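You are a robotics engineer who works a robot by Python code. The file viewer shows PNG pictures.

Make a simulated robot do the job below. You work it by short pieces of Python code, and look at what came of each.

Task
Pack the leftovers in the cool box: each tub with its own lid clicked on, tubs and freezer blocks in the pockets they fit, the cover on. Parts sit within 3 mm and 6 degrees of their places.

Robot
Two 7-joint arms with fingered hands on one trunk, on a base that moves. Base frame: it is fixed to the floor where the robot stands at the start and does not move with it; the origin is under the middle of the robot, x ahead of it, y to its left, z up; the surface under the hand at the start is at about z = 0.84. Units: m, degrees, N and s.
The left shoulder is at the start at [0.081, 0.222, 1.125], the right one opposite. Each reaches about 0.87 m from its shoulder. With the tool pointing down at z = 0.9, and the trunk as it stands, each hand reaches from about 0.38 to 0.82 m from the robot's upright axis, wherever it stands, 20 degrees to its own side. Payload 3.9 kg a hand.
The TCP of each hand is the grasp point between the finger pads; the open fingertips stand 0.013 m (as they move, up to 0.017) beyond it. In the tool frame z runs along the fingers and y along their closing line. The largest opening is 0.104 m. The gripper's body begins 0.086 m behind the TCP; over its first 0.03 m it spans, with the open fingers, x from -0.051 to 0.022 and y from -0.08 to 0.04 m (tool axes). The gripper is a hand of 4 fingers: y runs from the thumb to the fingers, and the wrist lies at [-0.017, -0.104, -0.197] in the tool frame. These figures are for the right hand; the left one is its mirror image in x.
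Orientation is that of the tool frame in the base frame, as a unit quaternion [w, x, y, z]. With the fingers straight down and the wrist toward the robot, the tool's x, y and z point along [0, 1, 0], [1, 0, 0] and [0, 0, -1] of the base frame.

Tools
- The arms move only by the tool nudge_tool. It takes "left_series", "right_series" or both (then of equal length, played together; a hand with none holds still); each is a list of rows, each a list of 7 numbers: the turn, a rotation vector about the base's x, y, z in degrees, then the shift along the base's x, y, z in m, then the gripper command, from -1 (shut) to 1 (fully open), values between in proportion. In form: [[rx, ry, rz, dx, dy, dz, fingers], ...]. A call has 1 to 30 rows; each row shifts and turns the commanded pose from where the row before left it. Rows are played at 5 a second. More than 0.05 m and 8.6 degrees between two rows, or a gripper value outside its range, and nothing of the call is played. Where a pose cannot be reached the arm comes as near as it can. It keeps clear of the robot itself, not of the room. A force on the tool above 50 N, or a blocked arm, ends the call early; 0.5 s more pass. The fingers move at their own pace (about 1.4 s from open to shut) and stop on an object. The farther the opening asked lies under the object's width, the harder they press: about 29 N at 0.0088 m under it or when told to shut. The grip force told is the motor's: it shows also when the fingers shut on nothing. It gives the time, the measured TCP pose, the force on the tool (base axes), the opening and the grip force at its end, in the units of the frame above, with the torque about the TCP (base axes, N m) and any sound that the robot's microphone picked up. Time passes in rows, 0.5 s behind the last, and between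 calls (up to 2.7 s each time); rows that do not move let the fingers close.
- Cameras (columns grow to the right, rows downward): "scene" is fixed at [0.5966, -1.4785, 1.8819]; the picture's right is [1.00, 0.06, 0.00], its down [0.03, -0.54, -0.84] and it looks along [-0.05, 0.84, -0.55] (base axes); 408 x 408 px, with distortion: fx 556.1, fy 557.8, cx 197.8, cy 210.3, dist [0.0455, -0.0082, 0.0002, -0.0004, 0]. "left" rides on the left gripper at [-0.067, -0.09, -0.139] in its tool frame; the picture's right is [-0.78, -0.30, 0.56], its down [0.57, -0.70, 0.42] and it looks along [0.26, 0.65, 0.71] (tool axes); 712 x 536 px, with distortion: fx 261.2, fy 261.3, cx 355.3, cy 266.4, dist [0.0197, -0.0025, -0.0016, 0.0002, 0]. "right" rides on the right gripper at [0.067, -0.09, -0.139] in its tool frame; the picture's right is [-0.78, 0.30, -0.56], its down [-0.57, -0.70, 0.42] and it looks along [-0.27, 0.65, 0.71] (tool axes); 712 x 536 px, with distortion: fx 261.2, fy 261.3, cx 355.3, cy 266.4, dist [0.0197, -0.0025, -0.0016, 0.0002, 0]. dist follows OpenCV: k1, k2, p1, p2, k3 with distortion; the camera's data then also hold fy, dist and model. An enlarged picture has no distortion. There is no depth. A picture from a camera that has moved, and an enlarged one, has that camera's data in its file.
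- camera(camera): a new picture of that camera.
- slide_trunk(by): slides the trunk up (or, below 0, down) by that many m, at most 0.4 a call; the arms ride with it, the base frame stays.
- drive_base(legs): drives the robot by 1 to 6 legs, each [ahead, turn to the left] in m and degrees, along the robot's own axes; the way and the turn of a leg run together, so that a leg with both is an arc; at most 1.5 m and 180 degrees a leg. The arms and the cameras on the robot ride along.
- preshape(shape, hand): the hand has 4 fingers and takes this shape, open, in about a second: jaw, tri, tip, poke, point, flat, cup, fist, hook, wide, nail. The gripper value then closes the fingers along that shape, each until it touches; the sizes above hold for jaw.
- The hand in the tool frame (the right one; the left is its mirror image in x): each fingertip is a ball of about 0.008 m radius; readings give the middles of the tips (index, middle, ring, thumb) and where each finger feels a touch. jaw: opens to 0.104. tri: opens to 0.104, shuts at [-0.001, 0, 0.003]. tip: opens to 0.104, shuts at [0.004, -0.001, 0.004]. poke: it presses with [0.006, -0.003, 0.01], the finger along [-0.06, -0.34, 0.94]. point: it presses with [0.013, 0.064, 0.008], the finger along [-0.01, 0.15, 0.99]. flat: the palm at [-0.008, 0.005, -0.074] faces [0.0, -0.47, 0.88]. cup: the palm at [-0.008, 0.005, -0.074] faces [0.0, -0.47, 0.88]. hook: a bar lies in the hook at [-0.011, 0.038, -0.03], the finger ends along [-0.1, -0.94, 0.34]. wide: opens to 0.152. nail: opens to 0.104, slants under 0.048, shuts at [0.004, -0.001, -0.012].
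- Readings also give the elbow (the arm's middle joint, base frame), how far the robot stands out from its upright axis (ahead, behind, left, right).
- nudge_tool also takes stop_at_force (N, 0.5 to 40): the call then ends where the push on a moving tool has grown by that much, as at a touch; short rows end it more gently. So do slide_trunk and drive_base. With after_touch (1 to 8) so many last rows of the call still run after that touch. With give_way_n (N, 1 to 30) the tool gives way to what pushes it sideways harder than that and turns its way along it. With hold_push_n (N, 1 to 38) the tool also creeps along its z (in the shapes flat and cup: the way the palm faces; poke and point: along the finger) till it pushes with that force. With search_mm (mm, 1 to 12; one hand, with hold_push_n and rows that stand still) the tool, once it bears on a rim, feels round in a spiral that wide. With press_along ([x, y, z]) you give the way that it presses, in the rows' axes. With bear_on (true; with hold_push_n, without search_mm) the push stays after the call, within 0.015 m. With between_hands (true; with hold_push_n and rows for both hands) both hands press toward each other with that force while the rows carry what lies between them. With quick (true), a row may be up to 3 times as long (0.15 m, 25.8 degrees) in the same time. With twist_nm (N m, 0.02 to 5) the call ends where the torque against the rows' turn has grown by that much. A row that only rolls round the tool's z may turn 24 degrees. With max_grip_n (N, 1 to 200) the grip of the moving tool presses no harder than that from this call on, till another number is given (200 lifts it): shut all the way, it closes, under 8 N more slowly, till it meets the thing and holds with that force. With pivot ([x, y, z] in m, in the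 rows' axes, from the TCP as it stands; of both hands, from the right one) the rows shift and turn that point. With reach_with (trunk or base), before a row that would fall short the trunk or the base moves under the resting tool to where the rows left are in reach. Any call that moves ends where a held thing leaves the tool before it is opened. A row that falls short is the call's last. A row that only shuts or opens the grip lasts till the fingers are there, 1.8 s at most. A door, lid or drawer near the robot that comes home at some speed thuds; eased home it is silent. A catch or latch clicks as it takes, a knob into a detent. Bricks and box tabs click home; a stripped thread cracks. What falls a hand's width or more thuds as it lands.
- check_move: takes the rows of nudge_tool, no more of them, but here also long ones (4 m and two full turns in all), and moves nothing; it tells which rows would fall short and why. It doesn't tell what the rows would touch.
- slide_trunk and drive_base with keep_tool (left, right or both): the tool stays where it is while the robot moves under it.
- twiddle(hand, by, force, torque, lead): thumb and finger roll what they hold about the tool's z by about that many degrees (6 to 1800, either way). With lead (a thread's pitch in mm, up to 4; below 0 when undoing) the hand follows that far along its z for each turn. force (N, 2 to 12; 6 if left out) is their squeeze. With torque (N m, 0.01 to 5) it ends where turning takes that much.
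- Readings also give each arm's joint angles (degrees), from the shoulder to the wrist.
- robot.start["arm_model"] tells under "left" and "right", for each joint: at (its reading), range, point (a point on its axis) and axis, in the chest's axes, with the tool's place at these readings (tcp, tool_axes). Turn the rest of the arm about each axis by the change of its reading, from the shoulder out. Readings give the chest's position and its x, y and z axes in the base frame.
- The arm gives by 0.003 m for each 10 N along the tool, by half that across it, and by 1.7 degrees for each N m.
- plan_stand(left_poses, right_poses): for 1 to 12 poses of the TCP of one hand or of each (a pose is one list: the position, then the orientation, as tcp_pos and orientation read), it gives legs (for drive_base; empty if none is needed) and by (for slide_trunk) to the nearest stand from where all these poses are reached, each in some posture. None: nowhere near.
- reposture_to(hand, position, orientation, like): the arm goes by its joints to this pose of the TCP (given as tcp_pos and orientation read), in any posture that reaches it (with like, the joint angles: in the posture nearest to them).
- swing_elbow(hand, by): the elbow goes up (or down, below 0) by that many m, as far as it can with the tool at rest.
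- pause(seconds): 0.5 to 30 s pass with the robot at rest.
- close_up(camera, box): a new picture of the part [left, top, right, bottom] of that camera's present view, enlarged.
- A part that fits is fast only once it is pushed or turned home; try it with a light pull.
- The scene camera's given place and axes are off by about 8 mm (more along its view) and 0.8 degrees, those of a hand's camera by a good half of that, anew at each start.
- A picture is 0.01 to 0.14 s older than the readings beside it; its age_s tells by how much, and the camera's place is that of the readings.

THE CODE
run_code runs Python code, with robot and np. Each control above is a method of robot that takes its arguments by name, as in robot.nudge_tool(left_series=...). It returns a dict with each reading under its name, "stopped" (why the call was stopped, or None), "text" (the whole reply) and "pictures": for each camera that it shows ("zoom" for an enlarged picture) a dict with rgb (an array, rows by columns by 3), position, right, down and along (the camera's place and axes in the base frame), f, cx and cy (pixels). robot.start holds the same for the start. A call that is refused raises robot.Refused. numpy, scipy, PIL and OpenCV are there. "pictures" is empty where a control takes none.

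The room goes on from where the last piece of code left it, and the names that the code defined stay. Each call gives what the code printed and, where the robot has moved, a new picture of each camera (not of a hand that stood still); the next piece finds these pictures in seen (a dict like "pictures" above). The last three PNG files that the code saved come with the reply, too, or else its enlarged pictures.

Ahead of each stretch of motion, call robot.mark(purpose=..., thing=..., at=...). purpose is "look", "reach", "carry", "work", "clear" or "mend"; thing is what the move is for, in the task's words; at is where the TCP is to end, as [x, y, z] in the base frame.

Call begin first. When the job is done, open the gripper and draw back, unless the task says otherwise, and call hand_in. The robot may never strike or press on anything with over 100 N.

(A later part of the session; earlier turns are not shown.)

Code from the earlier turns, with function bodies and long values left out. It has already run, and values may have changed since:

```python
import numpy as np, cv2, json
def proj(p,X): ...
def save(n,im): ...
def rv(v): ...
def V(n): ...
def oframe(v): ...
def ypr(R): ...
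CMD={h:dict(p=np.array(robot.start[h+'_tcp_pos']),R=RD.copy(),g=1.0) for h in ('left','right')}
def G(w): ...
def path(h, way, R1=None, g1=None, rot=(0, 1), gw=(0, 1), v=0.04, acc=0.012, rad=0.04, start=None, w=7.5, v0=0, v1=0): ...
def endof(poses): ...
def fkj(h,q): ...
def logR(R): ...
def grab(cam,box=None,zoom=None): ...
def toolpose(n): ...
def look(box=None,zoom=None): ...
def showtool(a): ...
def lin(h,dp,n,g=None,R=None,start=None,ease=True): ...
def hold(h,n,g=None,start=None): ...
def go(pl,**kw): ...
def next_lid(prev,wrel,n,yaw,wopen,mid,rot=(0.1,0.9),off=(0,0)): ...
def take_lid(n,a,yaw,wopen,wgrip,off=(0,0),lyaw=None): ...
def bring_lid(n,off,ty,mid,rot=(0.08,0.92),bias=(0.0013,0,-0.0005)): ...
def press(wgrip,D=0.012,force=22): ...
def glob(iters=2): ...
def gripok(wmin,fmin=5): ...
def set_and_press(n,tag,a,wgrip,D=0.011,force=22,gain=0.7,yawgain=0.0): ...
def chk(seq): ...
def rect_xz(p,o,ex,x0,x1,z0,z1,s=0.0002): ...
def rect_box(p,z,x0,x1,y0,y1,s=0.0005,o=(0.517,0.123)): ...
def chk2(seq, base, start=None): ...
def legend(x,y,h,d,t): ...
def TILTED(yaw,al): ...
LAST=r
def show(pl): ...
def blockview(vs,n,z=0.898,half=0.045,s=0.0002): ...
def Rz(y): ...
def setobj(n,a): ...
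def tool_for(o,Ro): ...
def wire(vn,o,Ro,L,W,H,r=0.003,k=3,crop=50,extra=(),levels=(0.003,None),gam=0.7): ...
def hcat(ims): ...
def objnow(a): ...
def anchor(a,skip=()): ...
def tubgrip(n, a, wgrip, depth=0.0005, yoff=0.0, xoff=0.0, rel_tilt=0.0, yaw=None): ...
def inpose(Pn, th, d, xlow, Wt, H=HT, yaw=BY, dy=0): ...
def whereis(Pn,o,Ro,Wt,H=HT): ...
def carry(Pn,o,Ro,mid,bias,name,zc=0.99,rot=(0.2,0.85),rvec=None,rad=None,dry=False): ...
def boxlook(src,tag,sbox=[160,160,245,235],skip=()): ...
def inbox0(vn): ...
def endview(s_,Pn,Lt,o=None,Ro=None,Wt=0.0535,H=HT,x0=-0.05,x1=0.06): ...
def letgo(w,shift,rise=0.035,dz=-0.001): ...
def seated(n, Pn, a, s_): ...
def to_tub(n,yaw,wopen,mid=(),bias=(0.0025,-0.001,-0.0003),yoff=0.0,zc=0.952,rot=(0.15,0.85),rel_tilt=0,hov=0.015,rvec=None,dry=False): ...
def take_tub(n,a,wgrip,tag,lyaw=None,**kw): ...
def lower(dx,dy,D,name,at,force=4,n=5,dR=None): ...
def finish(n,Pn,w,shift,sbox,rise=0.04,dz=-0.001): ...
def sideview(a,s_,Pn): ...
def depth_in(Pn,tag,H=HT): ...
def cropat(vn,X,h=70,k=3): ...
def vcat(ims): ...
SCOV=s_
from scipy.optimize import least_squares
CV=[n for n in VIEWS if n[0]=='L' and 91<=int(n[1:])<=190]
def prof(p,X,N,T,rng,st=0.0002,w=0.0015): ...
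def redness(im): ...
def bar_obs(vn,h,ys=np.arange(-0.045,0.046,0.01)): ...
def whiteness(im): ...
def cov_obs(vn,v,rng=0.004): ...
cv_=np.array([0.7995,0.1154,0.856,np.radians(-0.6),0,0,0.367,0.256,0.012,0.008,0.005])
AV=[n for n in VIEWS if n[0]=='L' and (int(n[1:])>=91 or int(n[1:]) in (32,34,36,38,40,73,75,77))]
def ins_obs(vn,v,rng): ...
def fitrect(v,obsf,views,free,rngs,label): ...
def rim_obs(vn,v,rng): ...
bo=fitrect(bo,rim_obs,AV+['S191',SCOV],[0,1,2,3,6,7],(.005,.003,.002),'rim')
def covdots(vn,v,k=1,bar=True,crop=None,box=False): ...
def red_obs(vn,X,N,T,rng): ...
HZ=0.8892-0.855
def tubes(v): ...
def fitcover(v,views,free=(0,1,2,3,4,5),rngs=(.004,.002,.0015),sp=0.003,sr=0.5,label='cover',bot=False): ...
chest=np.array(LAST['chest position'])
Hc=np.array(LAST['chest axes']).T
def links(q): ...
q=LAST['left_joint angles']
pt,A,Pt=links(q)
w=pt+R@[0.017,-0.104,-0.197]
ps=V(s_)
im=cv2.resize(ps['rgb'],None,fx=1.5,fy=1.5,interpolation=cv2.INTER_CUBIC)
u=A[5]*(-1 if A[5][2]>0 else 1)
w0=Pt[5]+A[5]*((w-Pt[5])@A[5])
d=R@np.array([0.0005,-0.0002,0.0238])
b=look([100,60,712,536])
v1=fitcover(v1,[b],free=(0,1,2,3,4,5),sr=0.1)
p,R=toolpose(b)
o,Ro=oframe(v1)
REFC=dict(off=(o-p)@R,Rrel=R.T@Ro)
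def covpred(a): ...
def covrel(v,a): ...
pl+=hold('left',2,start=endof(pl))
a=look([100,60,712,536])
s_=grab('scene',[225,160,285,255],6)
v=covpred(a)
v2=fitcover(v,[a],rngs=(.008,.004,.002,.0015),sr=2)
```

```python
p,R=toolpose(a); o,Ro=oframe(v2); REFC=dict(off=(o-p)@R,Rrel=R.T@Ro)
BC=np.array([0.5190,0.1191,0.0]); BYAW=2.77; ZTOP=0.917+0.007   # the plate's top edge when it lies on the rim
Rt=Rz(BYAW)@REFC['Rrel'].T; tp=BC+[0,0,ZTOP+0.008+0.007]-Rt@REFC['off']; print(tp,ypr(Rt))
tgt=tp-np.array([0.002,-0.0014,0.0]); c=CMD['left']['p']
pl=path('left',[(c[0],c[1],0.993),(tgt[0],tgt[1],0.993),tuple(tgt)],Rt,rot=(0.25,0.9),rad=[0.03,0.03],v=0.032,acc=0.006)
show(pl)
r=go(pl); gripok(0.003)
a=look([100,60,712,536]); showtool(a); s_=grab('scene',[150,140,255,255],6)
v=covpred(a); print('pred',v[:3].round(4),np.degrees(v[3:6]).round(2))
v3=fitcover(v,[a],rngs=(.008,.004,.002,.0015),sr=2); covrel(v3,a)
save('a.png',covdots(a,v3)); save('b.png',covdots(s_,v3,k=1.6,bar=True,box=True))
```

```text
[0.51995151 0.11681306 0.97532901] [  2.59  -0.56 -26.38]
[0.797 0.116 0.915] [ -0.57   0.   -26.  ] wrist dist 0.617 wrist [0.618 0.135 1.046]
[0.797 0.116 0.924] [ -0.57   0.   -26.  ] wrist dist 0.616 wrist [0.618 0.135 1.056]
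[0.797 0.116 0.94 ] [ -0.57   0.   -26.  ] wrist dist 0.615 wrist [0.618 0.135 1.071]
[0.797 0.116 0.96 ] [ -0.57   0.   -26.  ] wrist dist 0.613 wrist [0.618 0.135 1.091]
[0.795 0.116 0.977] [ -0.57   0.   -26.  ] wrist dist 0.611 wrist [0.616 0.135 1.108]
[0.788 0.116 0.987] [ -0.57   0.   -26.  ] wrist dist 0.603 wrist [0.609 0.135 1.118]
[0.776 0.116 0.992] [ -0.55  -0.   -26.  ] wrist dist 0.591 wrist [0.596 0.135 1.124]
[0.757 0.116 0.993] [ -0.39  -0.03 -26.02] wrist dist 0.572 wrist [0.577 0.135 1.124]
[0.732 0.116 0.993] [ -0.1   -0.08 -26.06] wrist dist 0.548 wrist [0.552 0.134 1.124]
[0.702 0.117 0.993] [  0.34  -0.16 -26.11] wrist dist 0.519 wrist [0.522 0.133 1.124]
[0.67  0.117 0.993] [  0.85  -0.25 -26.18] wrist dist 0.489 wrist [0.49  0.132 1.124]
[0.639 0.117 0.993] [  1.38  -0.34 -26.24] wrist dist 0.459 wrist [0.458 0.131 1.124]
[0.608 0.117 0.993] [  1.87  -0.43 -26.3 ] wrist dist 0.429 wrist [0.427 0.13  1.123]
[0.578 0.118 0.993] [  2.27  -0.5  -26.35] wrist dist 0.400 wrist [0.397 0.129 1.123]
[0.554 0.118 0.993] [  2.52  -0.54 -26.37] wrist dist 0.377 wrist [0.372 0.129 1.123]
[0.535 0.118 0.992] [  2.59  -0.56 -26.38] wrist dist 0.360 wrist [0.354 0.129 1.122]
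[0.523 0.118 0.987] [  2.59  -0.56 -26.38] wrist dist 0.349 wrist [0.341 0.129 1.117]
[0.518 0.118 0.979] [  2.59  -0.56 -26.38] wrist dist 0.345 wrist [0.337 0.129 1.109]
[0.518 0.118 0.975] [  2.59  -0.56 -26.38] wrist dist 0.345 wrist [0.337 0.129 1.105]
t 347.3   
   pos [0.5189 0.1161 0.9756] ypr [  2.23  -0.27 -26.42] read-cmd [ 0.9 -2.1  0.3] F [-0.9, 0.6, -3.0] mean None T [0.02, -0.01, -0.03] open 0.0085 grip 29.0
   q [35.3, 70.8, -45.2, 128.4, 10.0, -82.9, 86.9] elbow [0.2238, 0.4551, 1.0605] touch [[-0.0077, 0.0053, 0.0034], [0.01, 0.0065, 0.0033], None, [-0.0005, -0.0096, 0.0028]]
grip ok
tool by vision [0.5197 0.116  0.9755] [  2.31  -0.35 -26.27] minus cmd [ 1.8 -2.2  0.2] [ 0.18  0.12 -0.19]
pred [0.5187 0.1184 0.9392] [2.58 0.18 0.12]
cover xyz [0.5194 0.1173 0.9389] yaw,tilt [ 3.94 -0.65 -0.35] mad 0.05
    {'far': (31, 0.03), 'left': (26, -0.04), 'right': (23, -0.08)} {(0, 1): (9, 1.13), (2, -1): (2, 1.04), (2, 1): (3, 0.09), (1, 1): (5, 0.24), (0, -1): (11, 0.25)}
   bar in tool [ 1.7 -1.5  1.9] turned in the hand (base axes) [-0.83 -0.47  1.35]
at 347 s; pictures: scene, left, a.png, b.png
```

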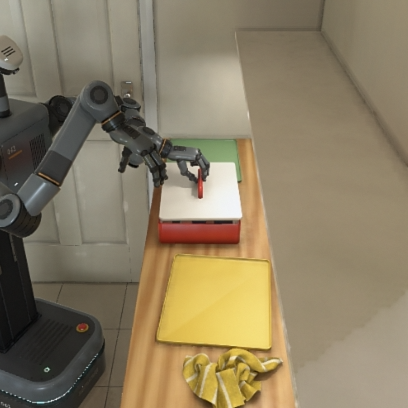

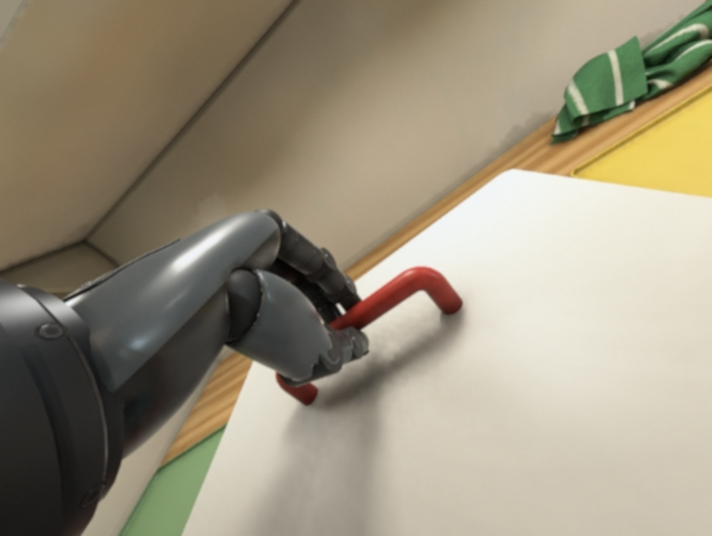

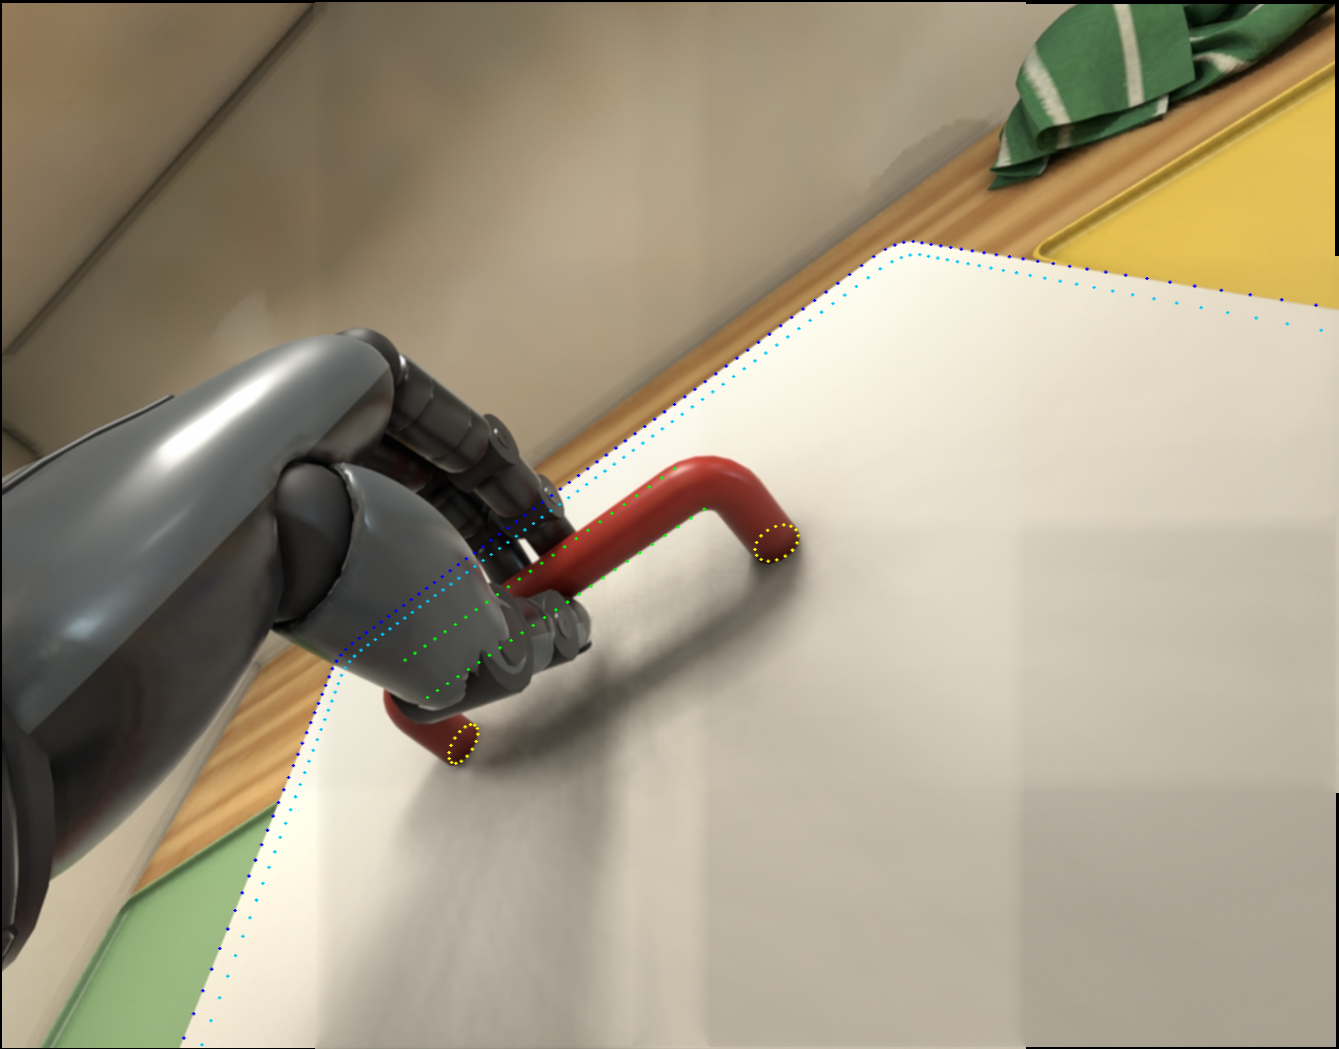

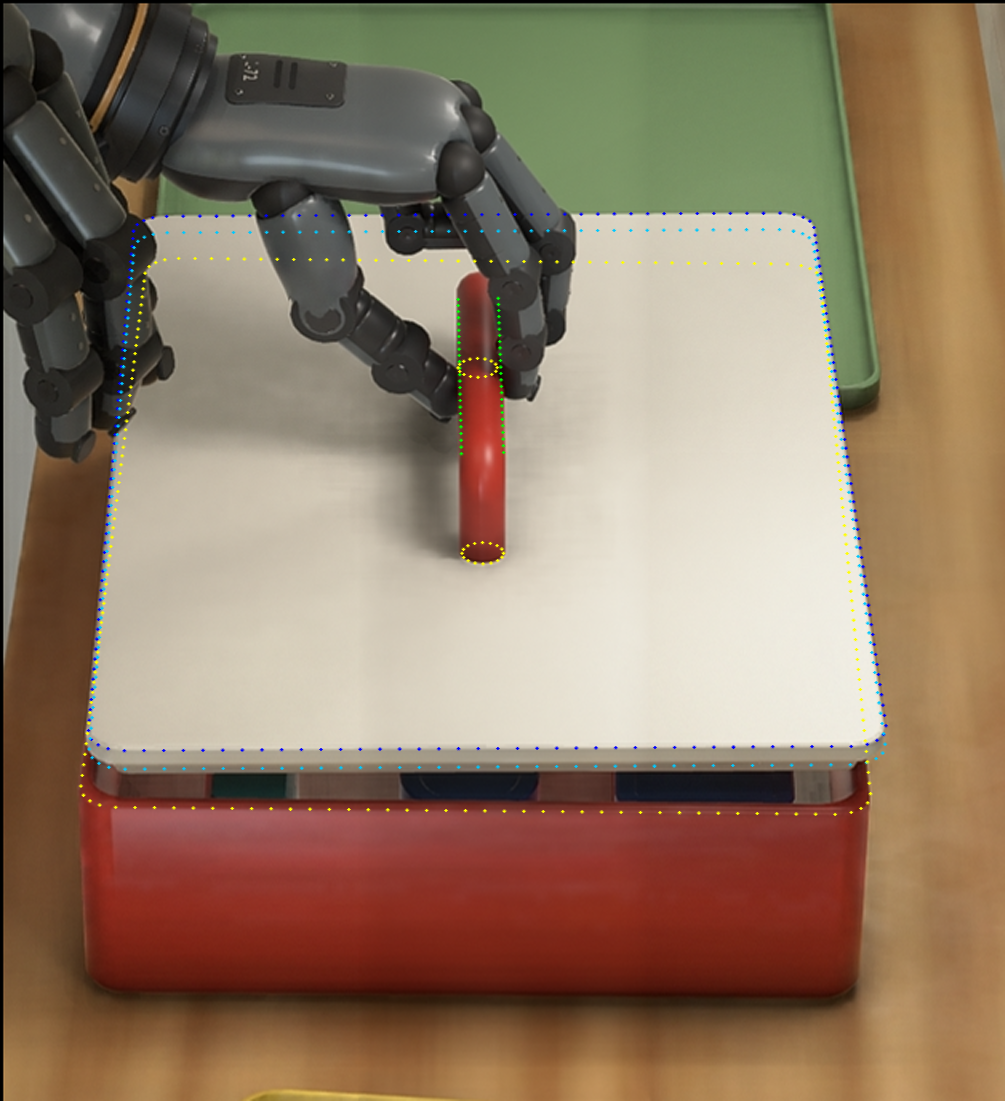

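```python
a=look([100,60,712,536]); showtool(a); s_=grab('scene',[150,140,255,255],6)
v3a=fitcover(v3,[a],rngs=(.003,.002,.0015),sr=2,label='hand only'); covrel(v3a,a)
v3=fitcover(v3a,[a,s_],rngs=(.003,.002,.0015),sr=2,label='both'); covrel(v3,a)
def corners(v):
    o,Ro=oframe(v); B=Rz(BYAW)
    for sx,sy in ((-1,-1),(1,-1),(-1,1),(1,1)):
        q=(o+Ro@[sx*0.12025,sy*0.17815,-0.015]-[BC[0],BC[1],0.917])@B; print('   plug corner',sx,sy,'off its place mm',((q-[sx*0.12025,sy*0.17815,0])*1000).round(1))
corners(v3a); corners(v3)
bo3=fitrect(bo,rim_obs,[s_],[0,3],(.003,.002),'rim now')
c=np.array([BC[0],BC[1],0])-Rz(BYAW)[:,1]*0.18
save('a.png',vcat([rect_xz(V(s_),c,Rz(BYAW)[:,0],-0.14,0.0,0.90,0.945,s=0.0001),rect_xz(V(s_),c,Rz(BYAW)[:,0],0.0,0.14,0.90,0.945,s=0.0001)]))
rr=robot.camera(camera='right')['pictures']['right']; z=robot.close_up(camera='right',box=[0,90,260,400])['pictures']['zoom']; save('b.png',z['rgb'])
```

```text
tool by vision [0.5197 0.116  0.9755] [  2.31  -0.35 -26.27] minus cmd [ 1.8 -2.2  0.2] [ 0.18  0.12 -0.19]
hand only xyz [0.5194 0.1173 0.9389] yaw,tilt [ 3.93 -0.65 -0.34] mad 0.04
    {'far': (31, 0.03), 'left': (26, -0.03), 'right': (23, -0.08)} {(0, 1): (9, 1.16), (2, -1): (2, 1.05), (2, 1): (3, 0.09), (1, 1): (5, 0.22), (0, -1): (11, 0.22)}
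   bar in tool [ 1.7 -1.5  2. ] turned in the hand (base axes) [-0.83 -0.45  1.35]
both xyz [0.5191 0.1175 0.939 ] yaw,tilt [ 3.84 -0.68 -0.33] mad 0.09
    {'far': (85, -0.06), 'near': (1, 0.11), 'left': (45, -0.04), 'right': (23, -0.09)} {(0, 1): (17, 1.08), (2, -1): (2, 0.85), (2, 1): (3, 0.29), (1, 1): (13, 0.7), (1, -1): (5, 0.4), (0, -1): (11, 0.2)}
   bar in tool [ 1.9 -1.7  1.8] turned in the hand (base axes) [-0.86 -0.45  1.26]
   plug corner -1 -1 off its place mm [ 4.  -4.4  8.4]
   plug corner 1 -1 off its place mm [4.  0.5 9.6]
   plug corner -1 1 off its place mm [-3.2 -4.5  4.2]
   plug corner 1 1 off its place mm [-3.2  0.4  5.4]
   plug corner -1 -1 off its place mm [ 3.5 -4.   8.6]
   plug corner 1 -1 off its place mm [3.4 0.5 9.8]
   plug corner -1 1 off its place mm [-3.2 -4.1  4.2]
   plug corner 1 1 off its place mm [-3.2  0.4  5.4]
rim now 3 xyz [0.5188 0.119  0.9159] LW [0.3713 0.2551] yaw,tilt [2.78 0.   0.  ] mad 0.0
    {'far': (3, 0.0)}
at 347 s; pictures: a.png, b.png
```

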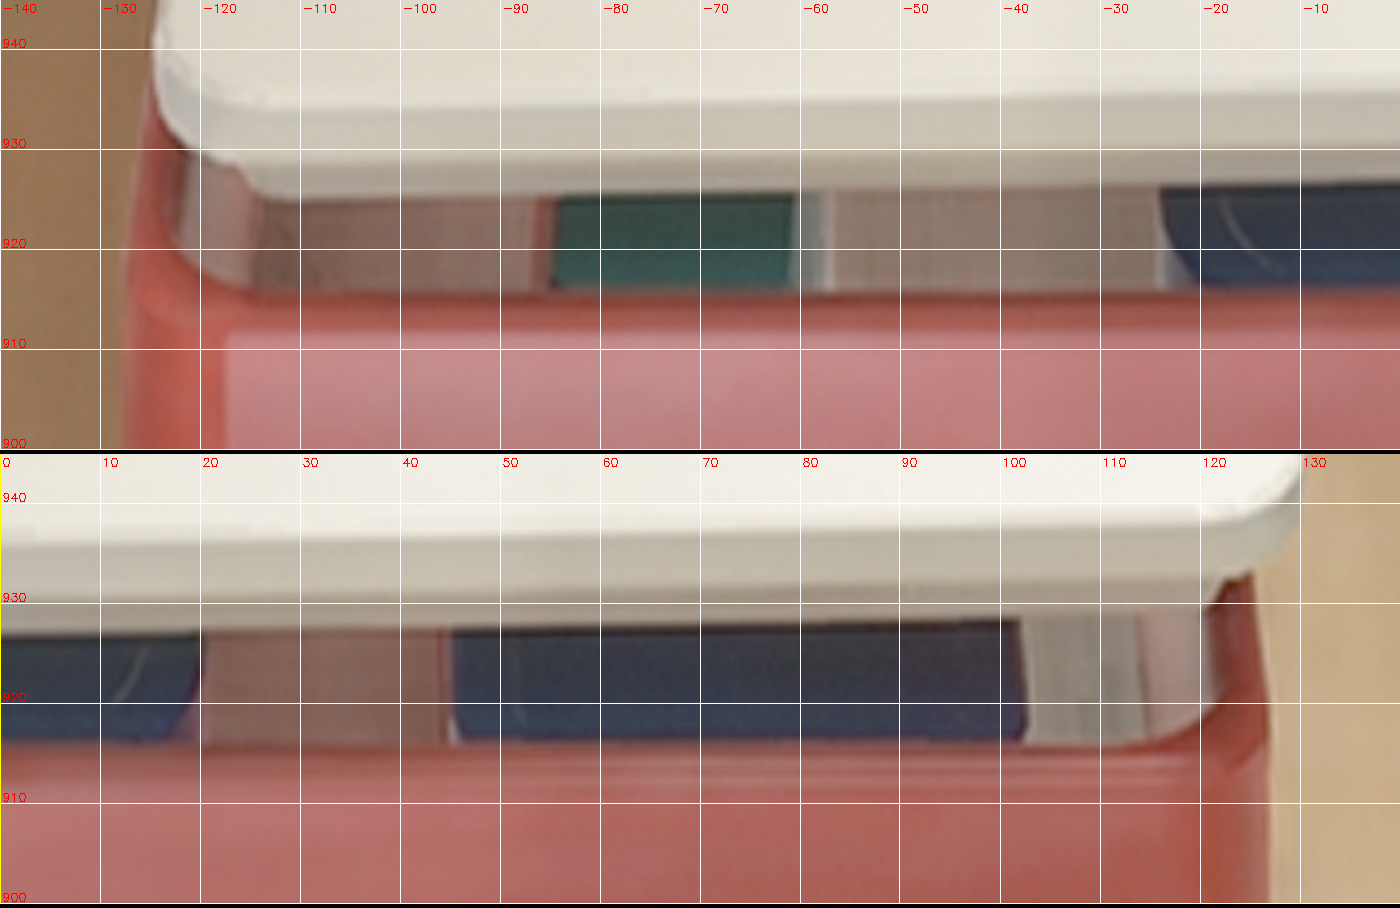

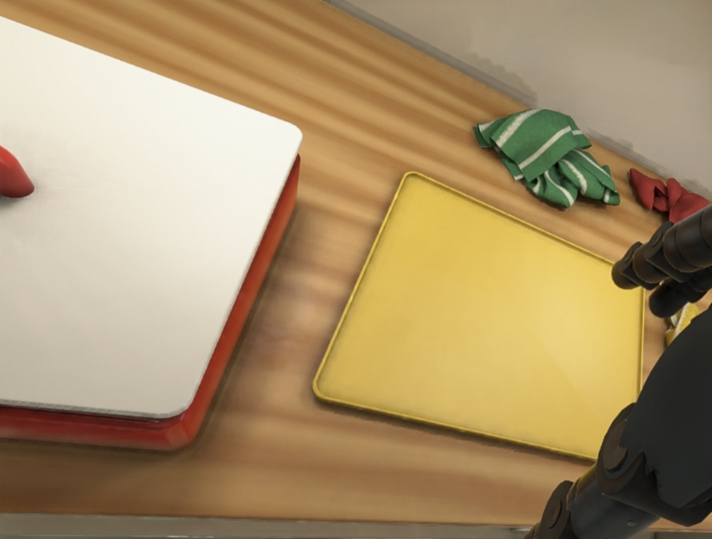

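```python
def covcorrect(v,a,gap,extra=(0,0,0),gain=1.0):
    p,R=toolpose(a); o,Ro=oframe(v); dR=rv(gain*logR(Rz(BYAW)@Ro.T)); want=BC+[0,0,ZTOP+0.008+gap]
    d=want+dR@(p-o)-p+np.array(extra); print('shift mm',(d*1000).round(2),'turn',np.degrees(logR(dR)).round(2)); return d,dR
d,dR=covcorrect(v3,a,0.0035,extra=(-0.0003,-0.0003,0))
pl=lin('left',d,3,R=dR@CMD['left']['R']); pl+=hold('left',1,start=endof(pl))
r=go(pl)
a=look([100,60,712,536]); showtool(a); s_=grab('scene',[150,140,255,255],6)
v=v3.copy(); v[:3]=BC+[0,0,ZTOP+0.0115]; v[3:6]=np.radians(BYAW),0,0
v4a=fitcover(v,[a],rngs=(.005,.003,.0015),sr=2,label='hand only'); covrel(v4a,a)
v4=fitcover(v4a,[a,s_],rngs=(.003,.002,.0015),sr=2,label='both'); covrel(v4,a); corners(v4)
save('a.png',vcat([rect_xz(V(s_),c,Rz(BYAW)[:,0],-0.14,0.0,0.90,0.945,s=0.0001),rect_xz(V(s_),c,Rz(BYAW)[:,0],0.0,0.14,0.90,0.945,s=0.0001)]))
```

```text
shift mm [-0.25  0.89 -3.51] turn [ 0.68  0.33 -1.07]
t 348.5   
   pos [0.5197 0.1174 0.9733] ypr [  1.09   0.33 -26.07] read-cmd [ 2.  -1.7  1.5] F [-0.6, 0.7, -3.6] mean None T [-0.03, 0.02, 0.05] open 0.0085 grip 28.5
   q [34.8, 71.4, -45.0, 128.5, 10.5, -81.8, 86.2] elbow [0.2223, 0.453, 1.0633] touch [[-0.0083, 0.0057, 0.0032], [0.0105, 0.0067, 0.0039], None, [0.0003, -0.0097, 0.0018]]
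tool by vision [0.5184 0.1174 0.972 ] [  1.22   0.19 -25.9 ] minus cmd [ 0.7 -1.7  0.2] [-0.03  0.18  0.03]
hand only xyz [0.5179 0.1187 0.9353] yaw,tilt [ 3.24 -0.45  0.12] mad 0.05
    {'far': (31, 0.04), 'left': (26, -0.04), 'right': (23, -0.07)} {(0, 1): (9, 1.08), (2, -1): (1, 1.14), (2, 1): (3, 0.05), (1, 1): (6, 0.16), (0, -1): (11, 0.3)}
   bar in tool [ 1.6 -1.4  2. ] turned in the hand (base axes) [-1.1  -0.39  1.51]
both xyz [0.5181 0.119  0.9356] yaw,tilt [ 3.09 -0.47  0.26] mad 0.1
    {'far': (85, -0.1), 'near': (5, 0.1), 'left': (42, -0.07), 'right': (23, -0.08)} {(0, 1): (17, 0.71), (2, -1): (1, 1.29), (2, 1): (3, -0.1), (1, 1): (14, 0.6), (1, -1): (4, 0.45), (0, -1): (11, 0.68)}
   bar in tool [ 1.9 -1.   1.9] turned in the hand (base axes) [-1.12 -0.25  1.36]
   plug corner -1 -1 off its place mm [ 0.1 -0.8  5.6]
   plug corner 1 -1 off its place mm [0.1 0.5 4.4]
   plug corner -1 1 off its place mm [-1.9 -0.9  2.8]
   plug corner 1 1 off its place mm [-1.9  0.5  1.6]
at 348 s; pictures: scene, left, a.png
```

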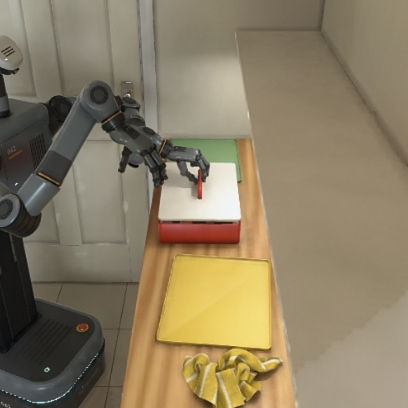

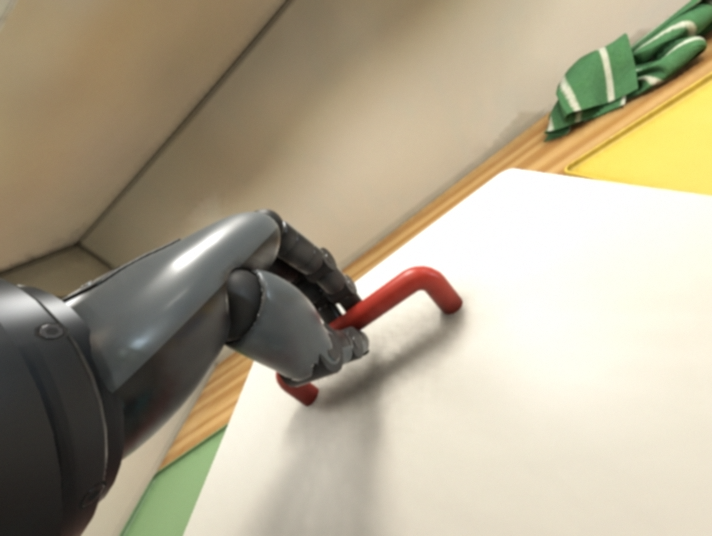

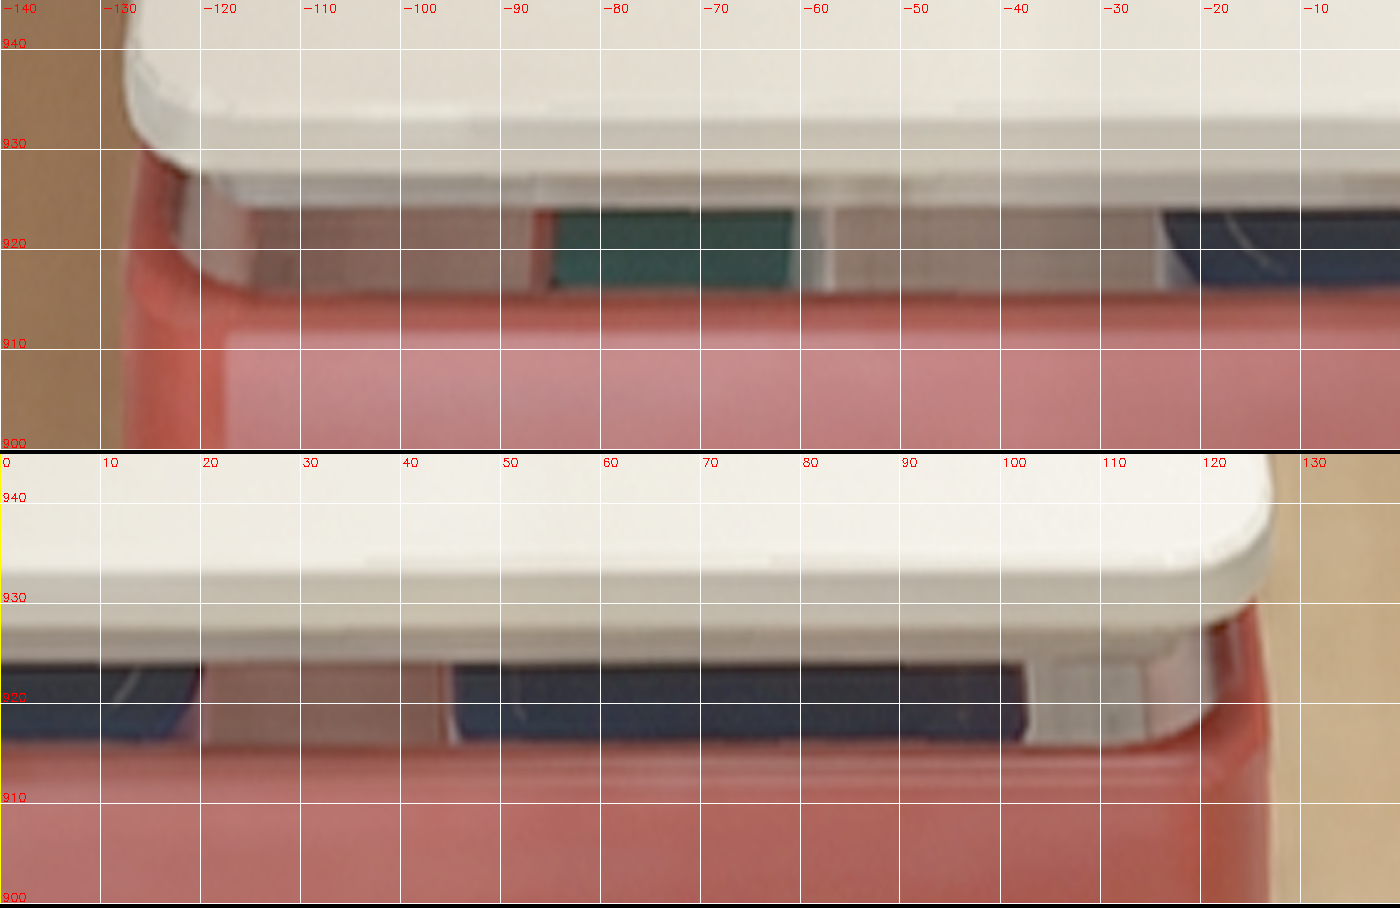

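```python
ZTOP=0.916+0.007
d,dR=covcorrect(v4,a,0.003,extra=(-0.0004,0.0,0))
pl=lin('left',d,2,R=dR@CMD['left']['R'],ease=False); pl+=lin('left',[0,0,-0.0135],7,start=endof(pl),ease=False); pl+=hold('left',1,start=endof(pl))
robot.mark(purpose='carry',thing='cover',at=[0.519,0.117,0.959])
r=go(pl,stop_at_force=6)
a=look([100,60,712,536]); showtool(a); s_=grab('scene',[150,140,255,255],6)
v=v3.copy(); v[:3]=BC+[0,0,ZTOP]; v[3:6]=np.radians(BYAW),0,0
v5a=fitcover(v,[a],rngs=(.008,.004,.002,.0015),sr=2,label='hand only'); covrel(v5a,a)
v5=fitcover(v5a,[a,s_],rngs=(.003,.002,.0015),sr=2,label='both'); covrel(v5,a); corners(v5)
save('a.png',vcat([rect_xz(V(s_),c,Rz(BYAW)[:,0],-0.14,0.0,0.90,0.945,s=0.0001),rect_xz(V(s_),c,Rz(BYAW)[:,0],0.0,0.14,0.90,0.945,s=0.0001)]))
save('b.png',covdots(s_,v5,k=1.6,bar=False))
```

```text
shift mm [ 0.29 -0.19 -1.6 ] turn [ 0.47 -0.26 -0.32]
t 350.6   
   pos [0.5195 0.117  0.961 ] ypr [  0.98   0.77 -26.66] read-cmd [ 1.5 -1.9  4.3] F [0.8, 0.6, 1.7] mean None T [0.0, 0.0, 0.01] open 0.0085 grip 29.1
   q [33.9, 70.5, -46.3, 127.6, 7.7, -81.3, 86.8] elbow [0.2201, 0.4541, 1.0544] touch [[-0.0077, 0.0062, 0.0031], [0.0106, 0.006, 0.0022], None, [0.0001, -0.0091, 0.002]]
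tool by vision [0.5204 0.117  0.9611] [  0.97   0.75 -26.4 ] minus cmd [ 2.4 -1.9  4.4] [ 0.02 -0.06  0.35]
hand only xyz [0.52   0.1187 0.9249] yaw,tilt [3.05 0.1  0.01] mad 0.04
    {'far': (31, 0.04), 'left': (26, -0.03), 'right': (21, -0.09)} {(0, 1): (9, 1.1), (2, -1): (1, 1.12), (2, 1): (3, 0.07), (1, 1): (6, 0.14), (0, -1): (11, 0.27)}
   bar in tool [ 1.6 -1.2  1.6] turned in the hand (base axes) [-1.07 -0.01  1.31]
both xyz [0.5188 0.1192 0.9253] yaw,tilt [ 2.95 -0.08  0.08] mad 0.14
    {'far': (85, -0.08), 'near': (1, -0.07), 'left': (41, 0.02), 'right': (21, -0.38)} {(0, 1): (14, 1.07), (2, -1): (1, -0.07), (2, 1): (3, 1.16), (1, 1): (13, 0.68), (1, -1): (3, 0.42), (0, -1): (10, -0.08)}
   bar in tool [ 2.2 -2.1  0.8] turned in the hand (base axes) [-1.25  0.06  1.22]
   plug corner -1 -1 off its place mm [ 0.3 -0.3 -6.3]
   plug corner 1 -1 off its place mm [ 0.3  0.5 -6.6]
   plug corner -1 1 off its place mm [-0.8 -0.3 -6.8]
   plug corner 1 1 off its place mm [-0.8  0.5 -7.1]
at 351 s; pictures: scene, left, a.png, b.png
```

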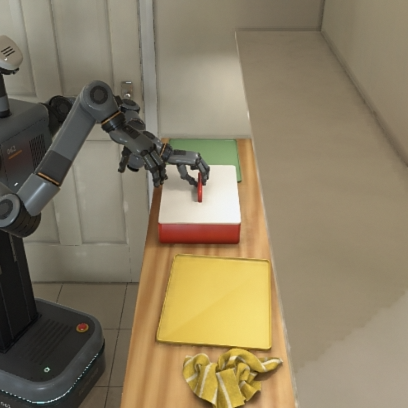

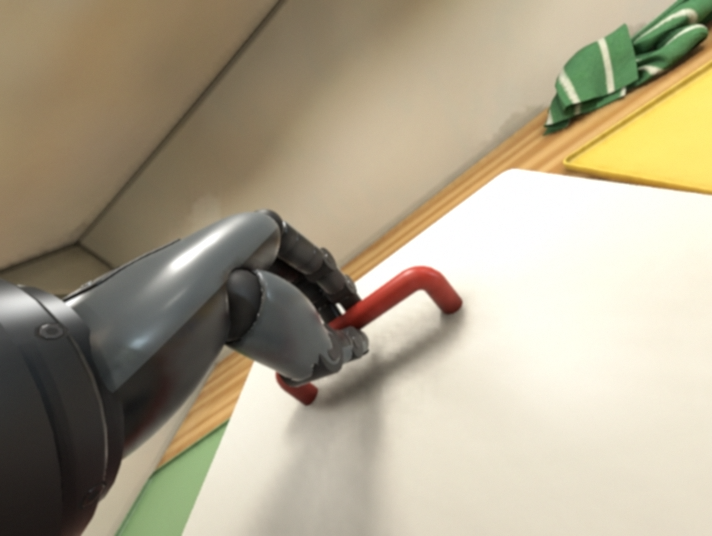

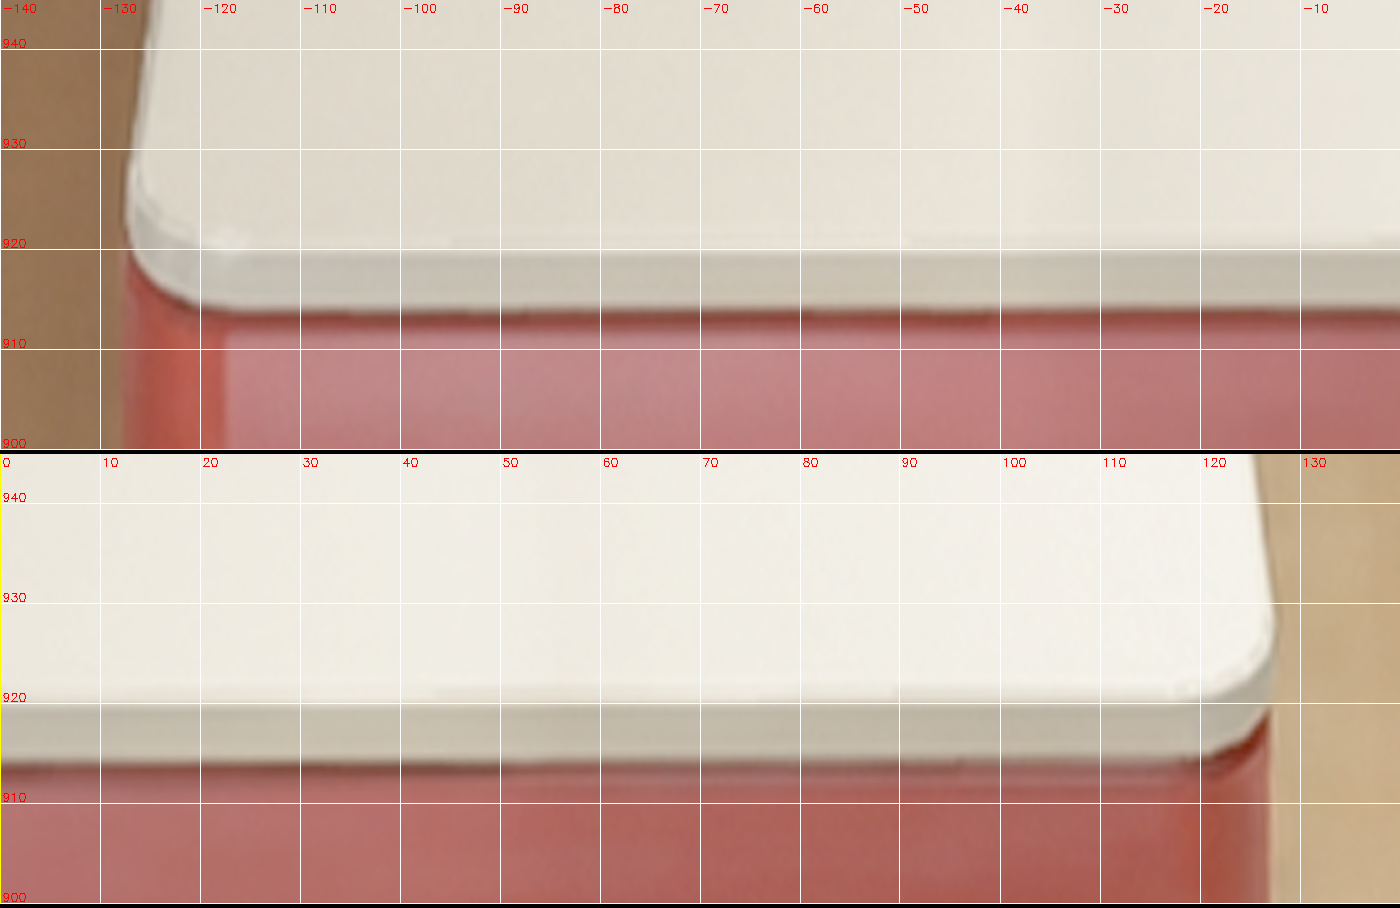

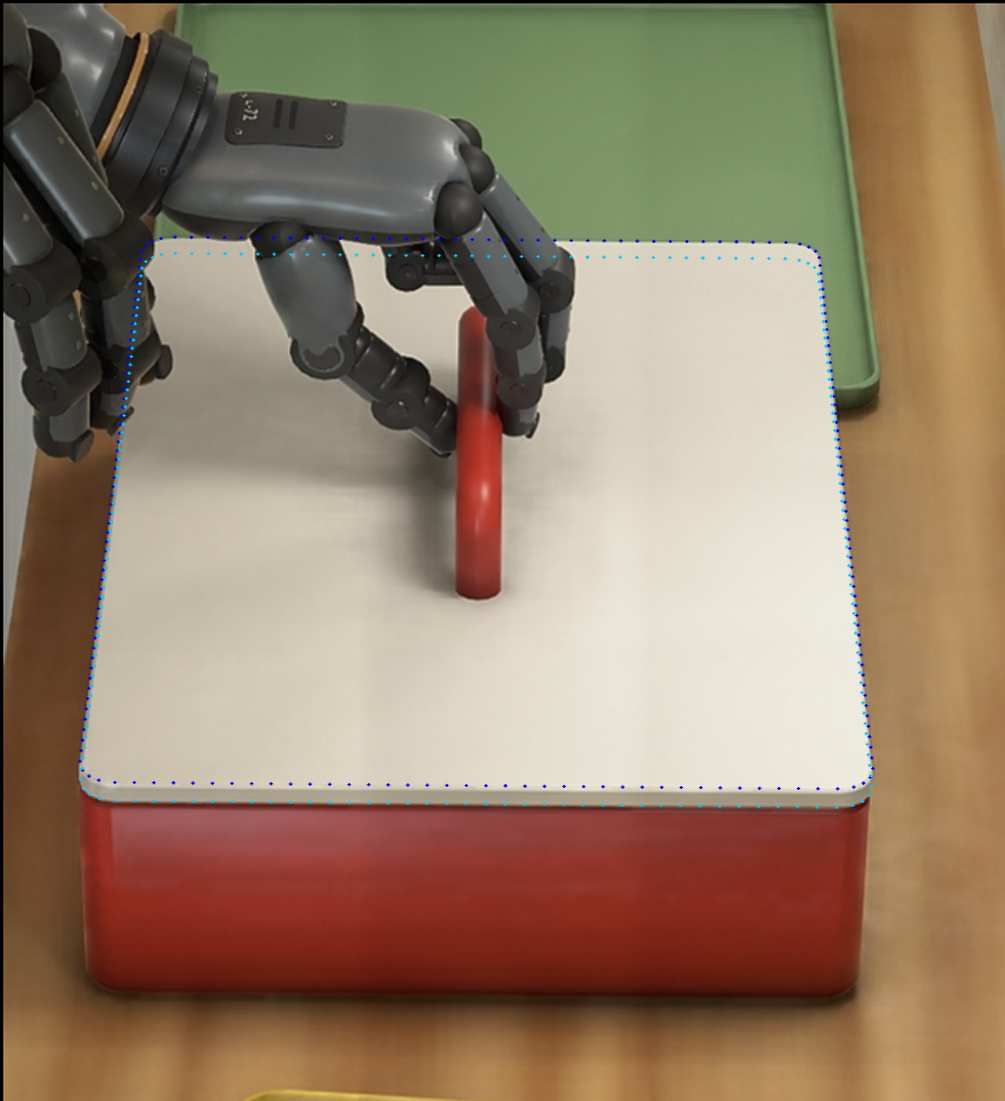

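```python
robot.mark(purpose='work',thing='cover',at=[0.519,0.117,0.959])
pl=lin('left',[0,0,-0.013],8,ease=False); pl+=hold('left',1,start=endof(pl))
r=go(pl,stop_at_force=20)
a=look([100,60,712,536]); showtool(a); s_=grab('scene',[150,140,255,255],6)
v6a=fitcover(v5,[a],rngs=(.008,.004,.002,.0015),sr=2,label='hand only'); covrel(v6a,a)
v6=fitcover(v6a,[a,s_],rngs=(.003,.002,.0015),sr=2,label='both'); covrel(v6,a); corners(v6)
save('a.png',vcat([rect_xz(V(s_),c,Rz(BYAW)[:,0],-0.14,0.0,0.90,0.945,s=0.0001),rect_xz(V(s_),c,Rz(BYAW)[:,0],0.0,0.14,0.90,0.945,s=0.0001)]))
```

```text
t 352.6   
   pos [0.5183 0.117  0.9587] ypr [  0.85   0.63 -27.49] read-cmd [ 0.3 -1.9 15. ] F [1.6, 1.0, 17.9] mean None T [0.04, -0.06, 0.0] open 0.0095 grip 28.9
   q [33.8, 70.9, -47.5, 127.3, 6.1, -80.3, 88.1] elbow [0.2191, 0.4522, 1.0542] touch [[-0.008, 0.0087, 0.0022], [0.0113, 0.009, 0.0028], None, [-0.0001, -0.0087, 0.0004]]
tool by vision [0.5189 0.1184 0.9582] [  0.95   0.61 -27.42] minus cmd [ 0.9 -0.5 14.5] [-0.1  -1.08  0.26]
hand only xyz [0.5191 0.1201 0.9244] yaw,tilt [ 3.1   0.12 -0.05] mad 0.05
    {'far': (31, 0.03), 'left': (26, -0.03), 'right': (21, -0.07)} {(0, 1): (8, 1.2), (2, -1): (3, 0.79), (2, 1): (2, 0.16), (1, 1): (6, 0.19), (0, -1): (11, 0.14)}
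   bar in tool [ 1.6  0.4 -0.3] turned in the hand (base axes) [-0.95  0.95  1.44]
both xyz [0.5186 0.1205 0.9246] yaw,tilt [ 2.95  0.05 -0.04] mad 0.08
    {'far': (85, -0.07), 'near': (3, 0.1), 'left': (26, -0.05), 'right': (21, -0.15)} {(0, 1): (13, 1.21), (2, -1): (3, 0.32), (2, 1): (2, 0.62), (1, 1): (14, 0.68), (1, -1): (2, 0.36), (0, -1): (12, 0.07)}
   bar in tool [ 2.  -0.  -0.6] turned in the hand (base axes) [-1.02  0.96  1.3 ]
   plug corner -1 -1 off its place mm [ 0.2  1.  -7.6]
   plug corner 1 -1 off its place mm [ 0.2  1.8 -7.5]
   plug corner -1 1 off its place mm [-0.9  1.  -7.4]
   plug corner 1 1 off its place mm [-0.9  1.8 -7.2]
at 353 s; pictures: scene, a.png
```

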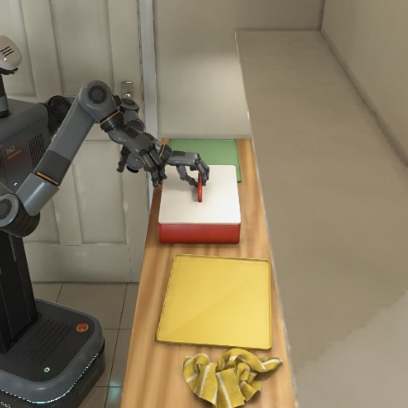

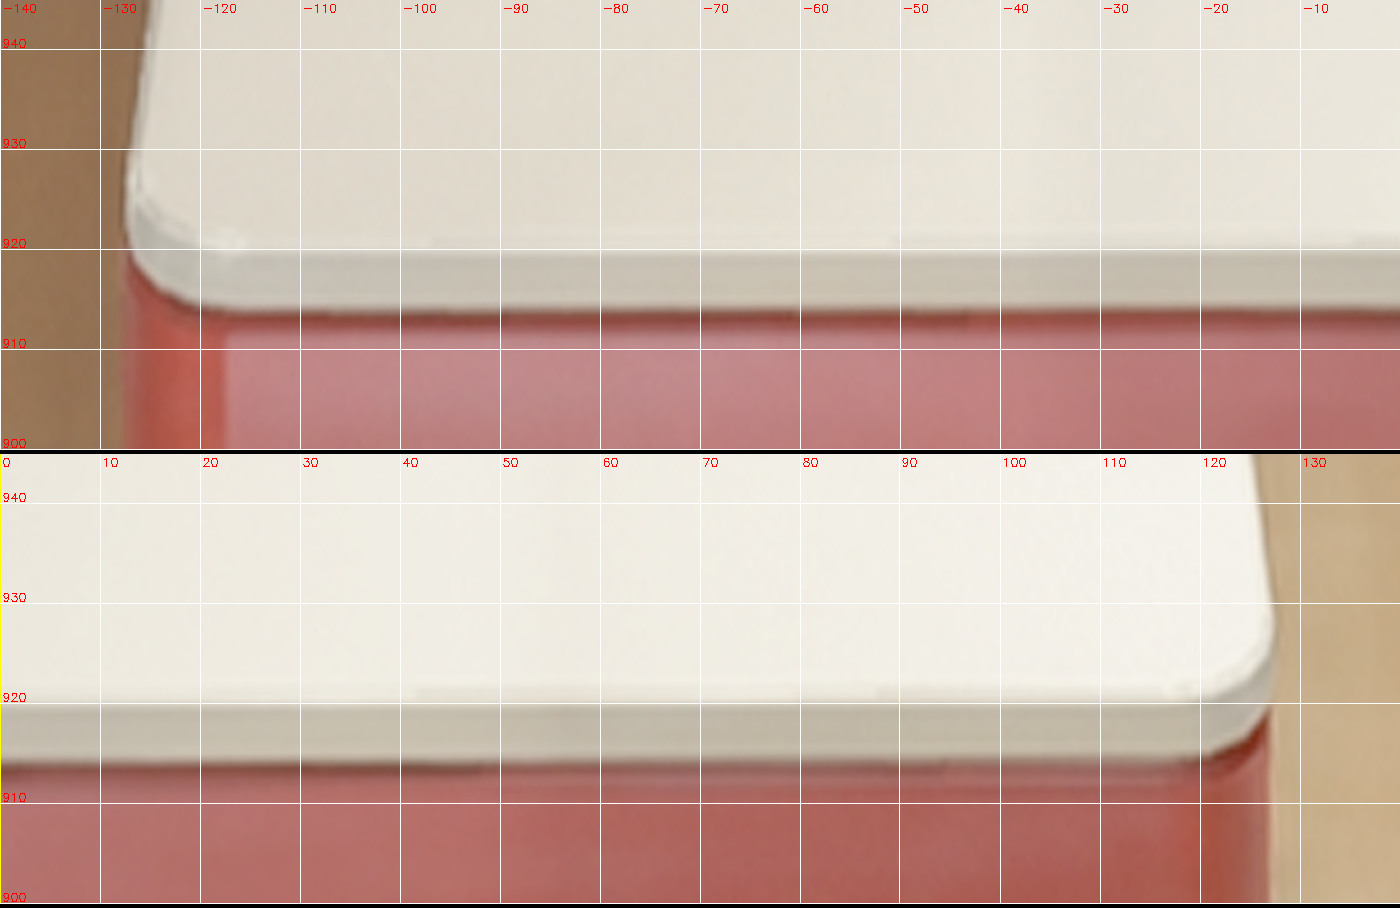

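```python
def support(obs,v,side):
    # for rays grazing one edge: elevation in the section, and the ray's distance from the nominal top outer corner
    o,R=oframe(v); out=[]
    for C,D,vn in obs:
        c_=(C-o)@R; d=D@R; q=c_-d*(c_[2]/d[2]); ex=abs(q[0])-v[7]/2; ey=abs(q[1])-v[6]/2; ax=0 if ex>ey else 1
        el=np.arctan2(-d[2],abs(d[ax])); out.append((np.degrees(el),max(ex,ey)*np.sin(el)*1000))
    return np.array(out)
vb=bo.copy(); vb[0]=0.5189; vb[7]=0.2555; vb[2]=0.9175
obs=sum([rim_obs(n,bo,0.003) for n in AV+['S191',SCOV]],[]); Sb=support(obs,vb,0)
vc=cv_.copy(); vc[2]=0.856
obs=sum([cov_obs(n,cv_,0.003) for n in CV+[SCOV,'S191']],[]); Sc=support(obs,vc,0)
for nm,S,z0 in (('box rim',Sb,0.9175),('cover top on the counter',Sc,0.856)):
    print(nm,[(lo,int(m.sum()),round(float(np.median(S[m,1])),2)) for lo in range(10,90,10) for m in [(S[:,0]>=lo)&(S[:,0]<lo+10)] if m.sum()>3])
    el=np.radians(S[:,0])
    for shape in ('chamfer','round'):
        f=least_squares(lambda z:(z[0]*np.cos(el)+z[2]*np.sin(el)-abs(z[1])*(np.minimum(np.sin(el),np.cos(el)) if shape=='chamfer' else np.sin(el)+np.cos(el)-1))-S[:,1],[0,1.5,0],loss='soft_l1',f_scale=0.2)
        print('   ',shape,'top z %.4f'%(z0+f.x[0]/1000),'size %.1f'%abs(f.x[1]),'outward %.1f'%f.x[2],'cost %.1f'%f.cost)
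```

```text
box rim [(20, 223, -1.29), (30, 240, -1.33), (40, 26, -1.26), (50, 14, -1.1), (60, 34, -0.75), (70, 107, -0.48), (80, 169, 0.0)]
    chamfer top z 0.9167 size 1.4 outward 0.2 cost 12.2
    round top z 0.9170 size 2.9 outward 0.4 cost 11.8
cover top on the counter [(10, 167, -1.01), (20, 959, -1.08), (30, 39, -1.15), (40, 74, -1.12), (50, 160, -0.73), (60, 5, -1.36), (70, 103, -0.57), (80, 106, -0.06)]
    chamfer top z 0.8550 size 0.3 outward -0.1 cost 34.4
    round top z 0.8551 size 0.6 outward -0.0 cost 34.3
at 353 s; pictures: none, as the robot has not moved
```

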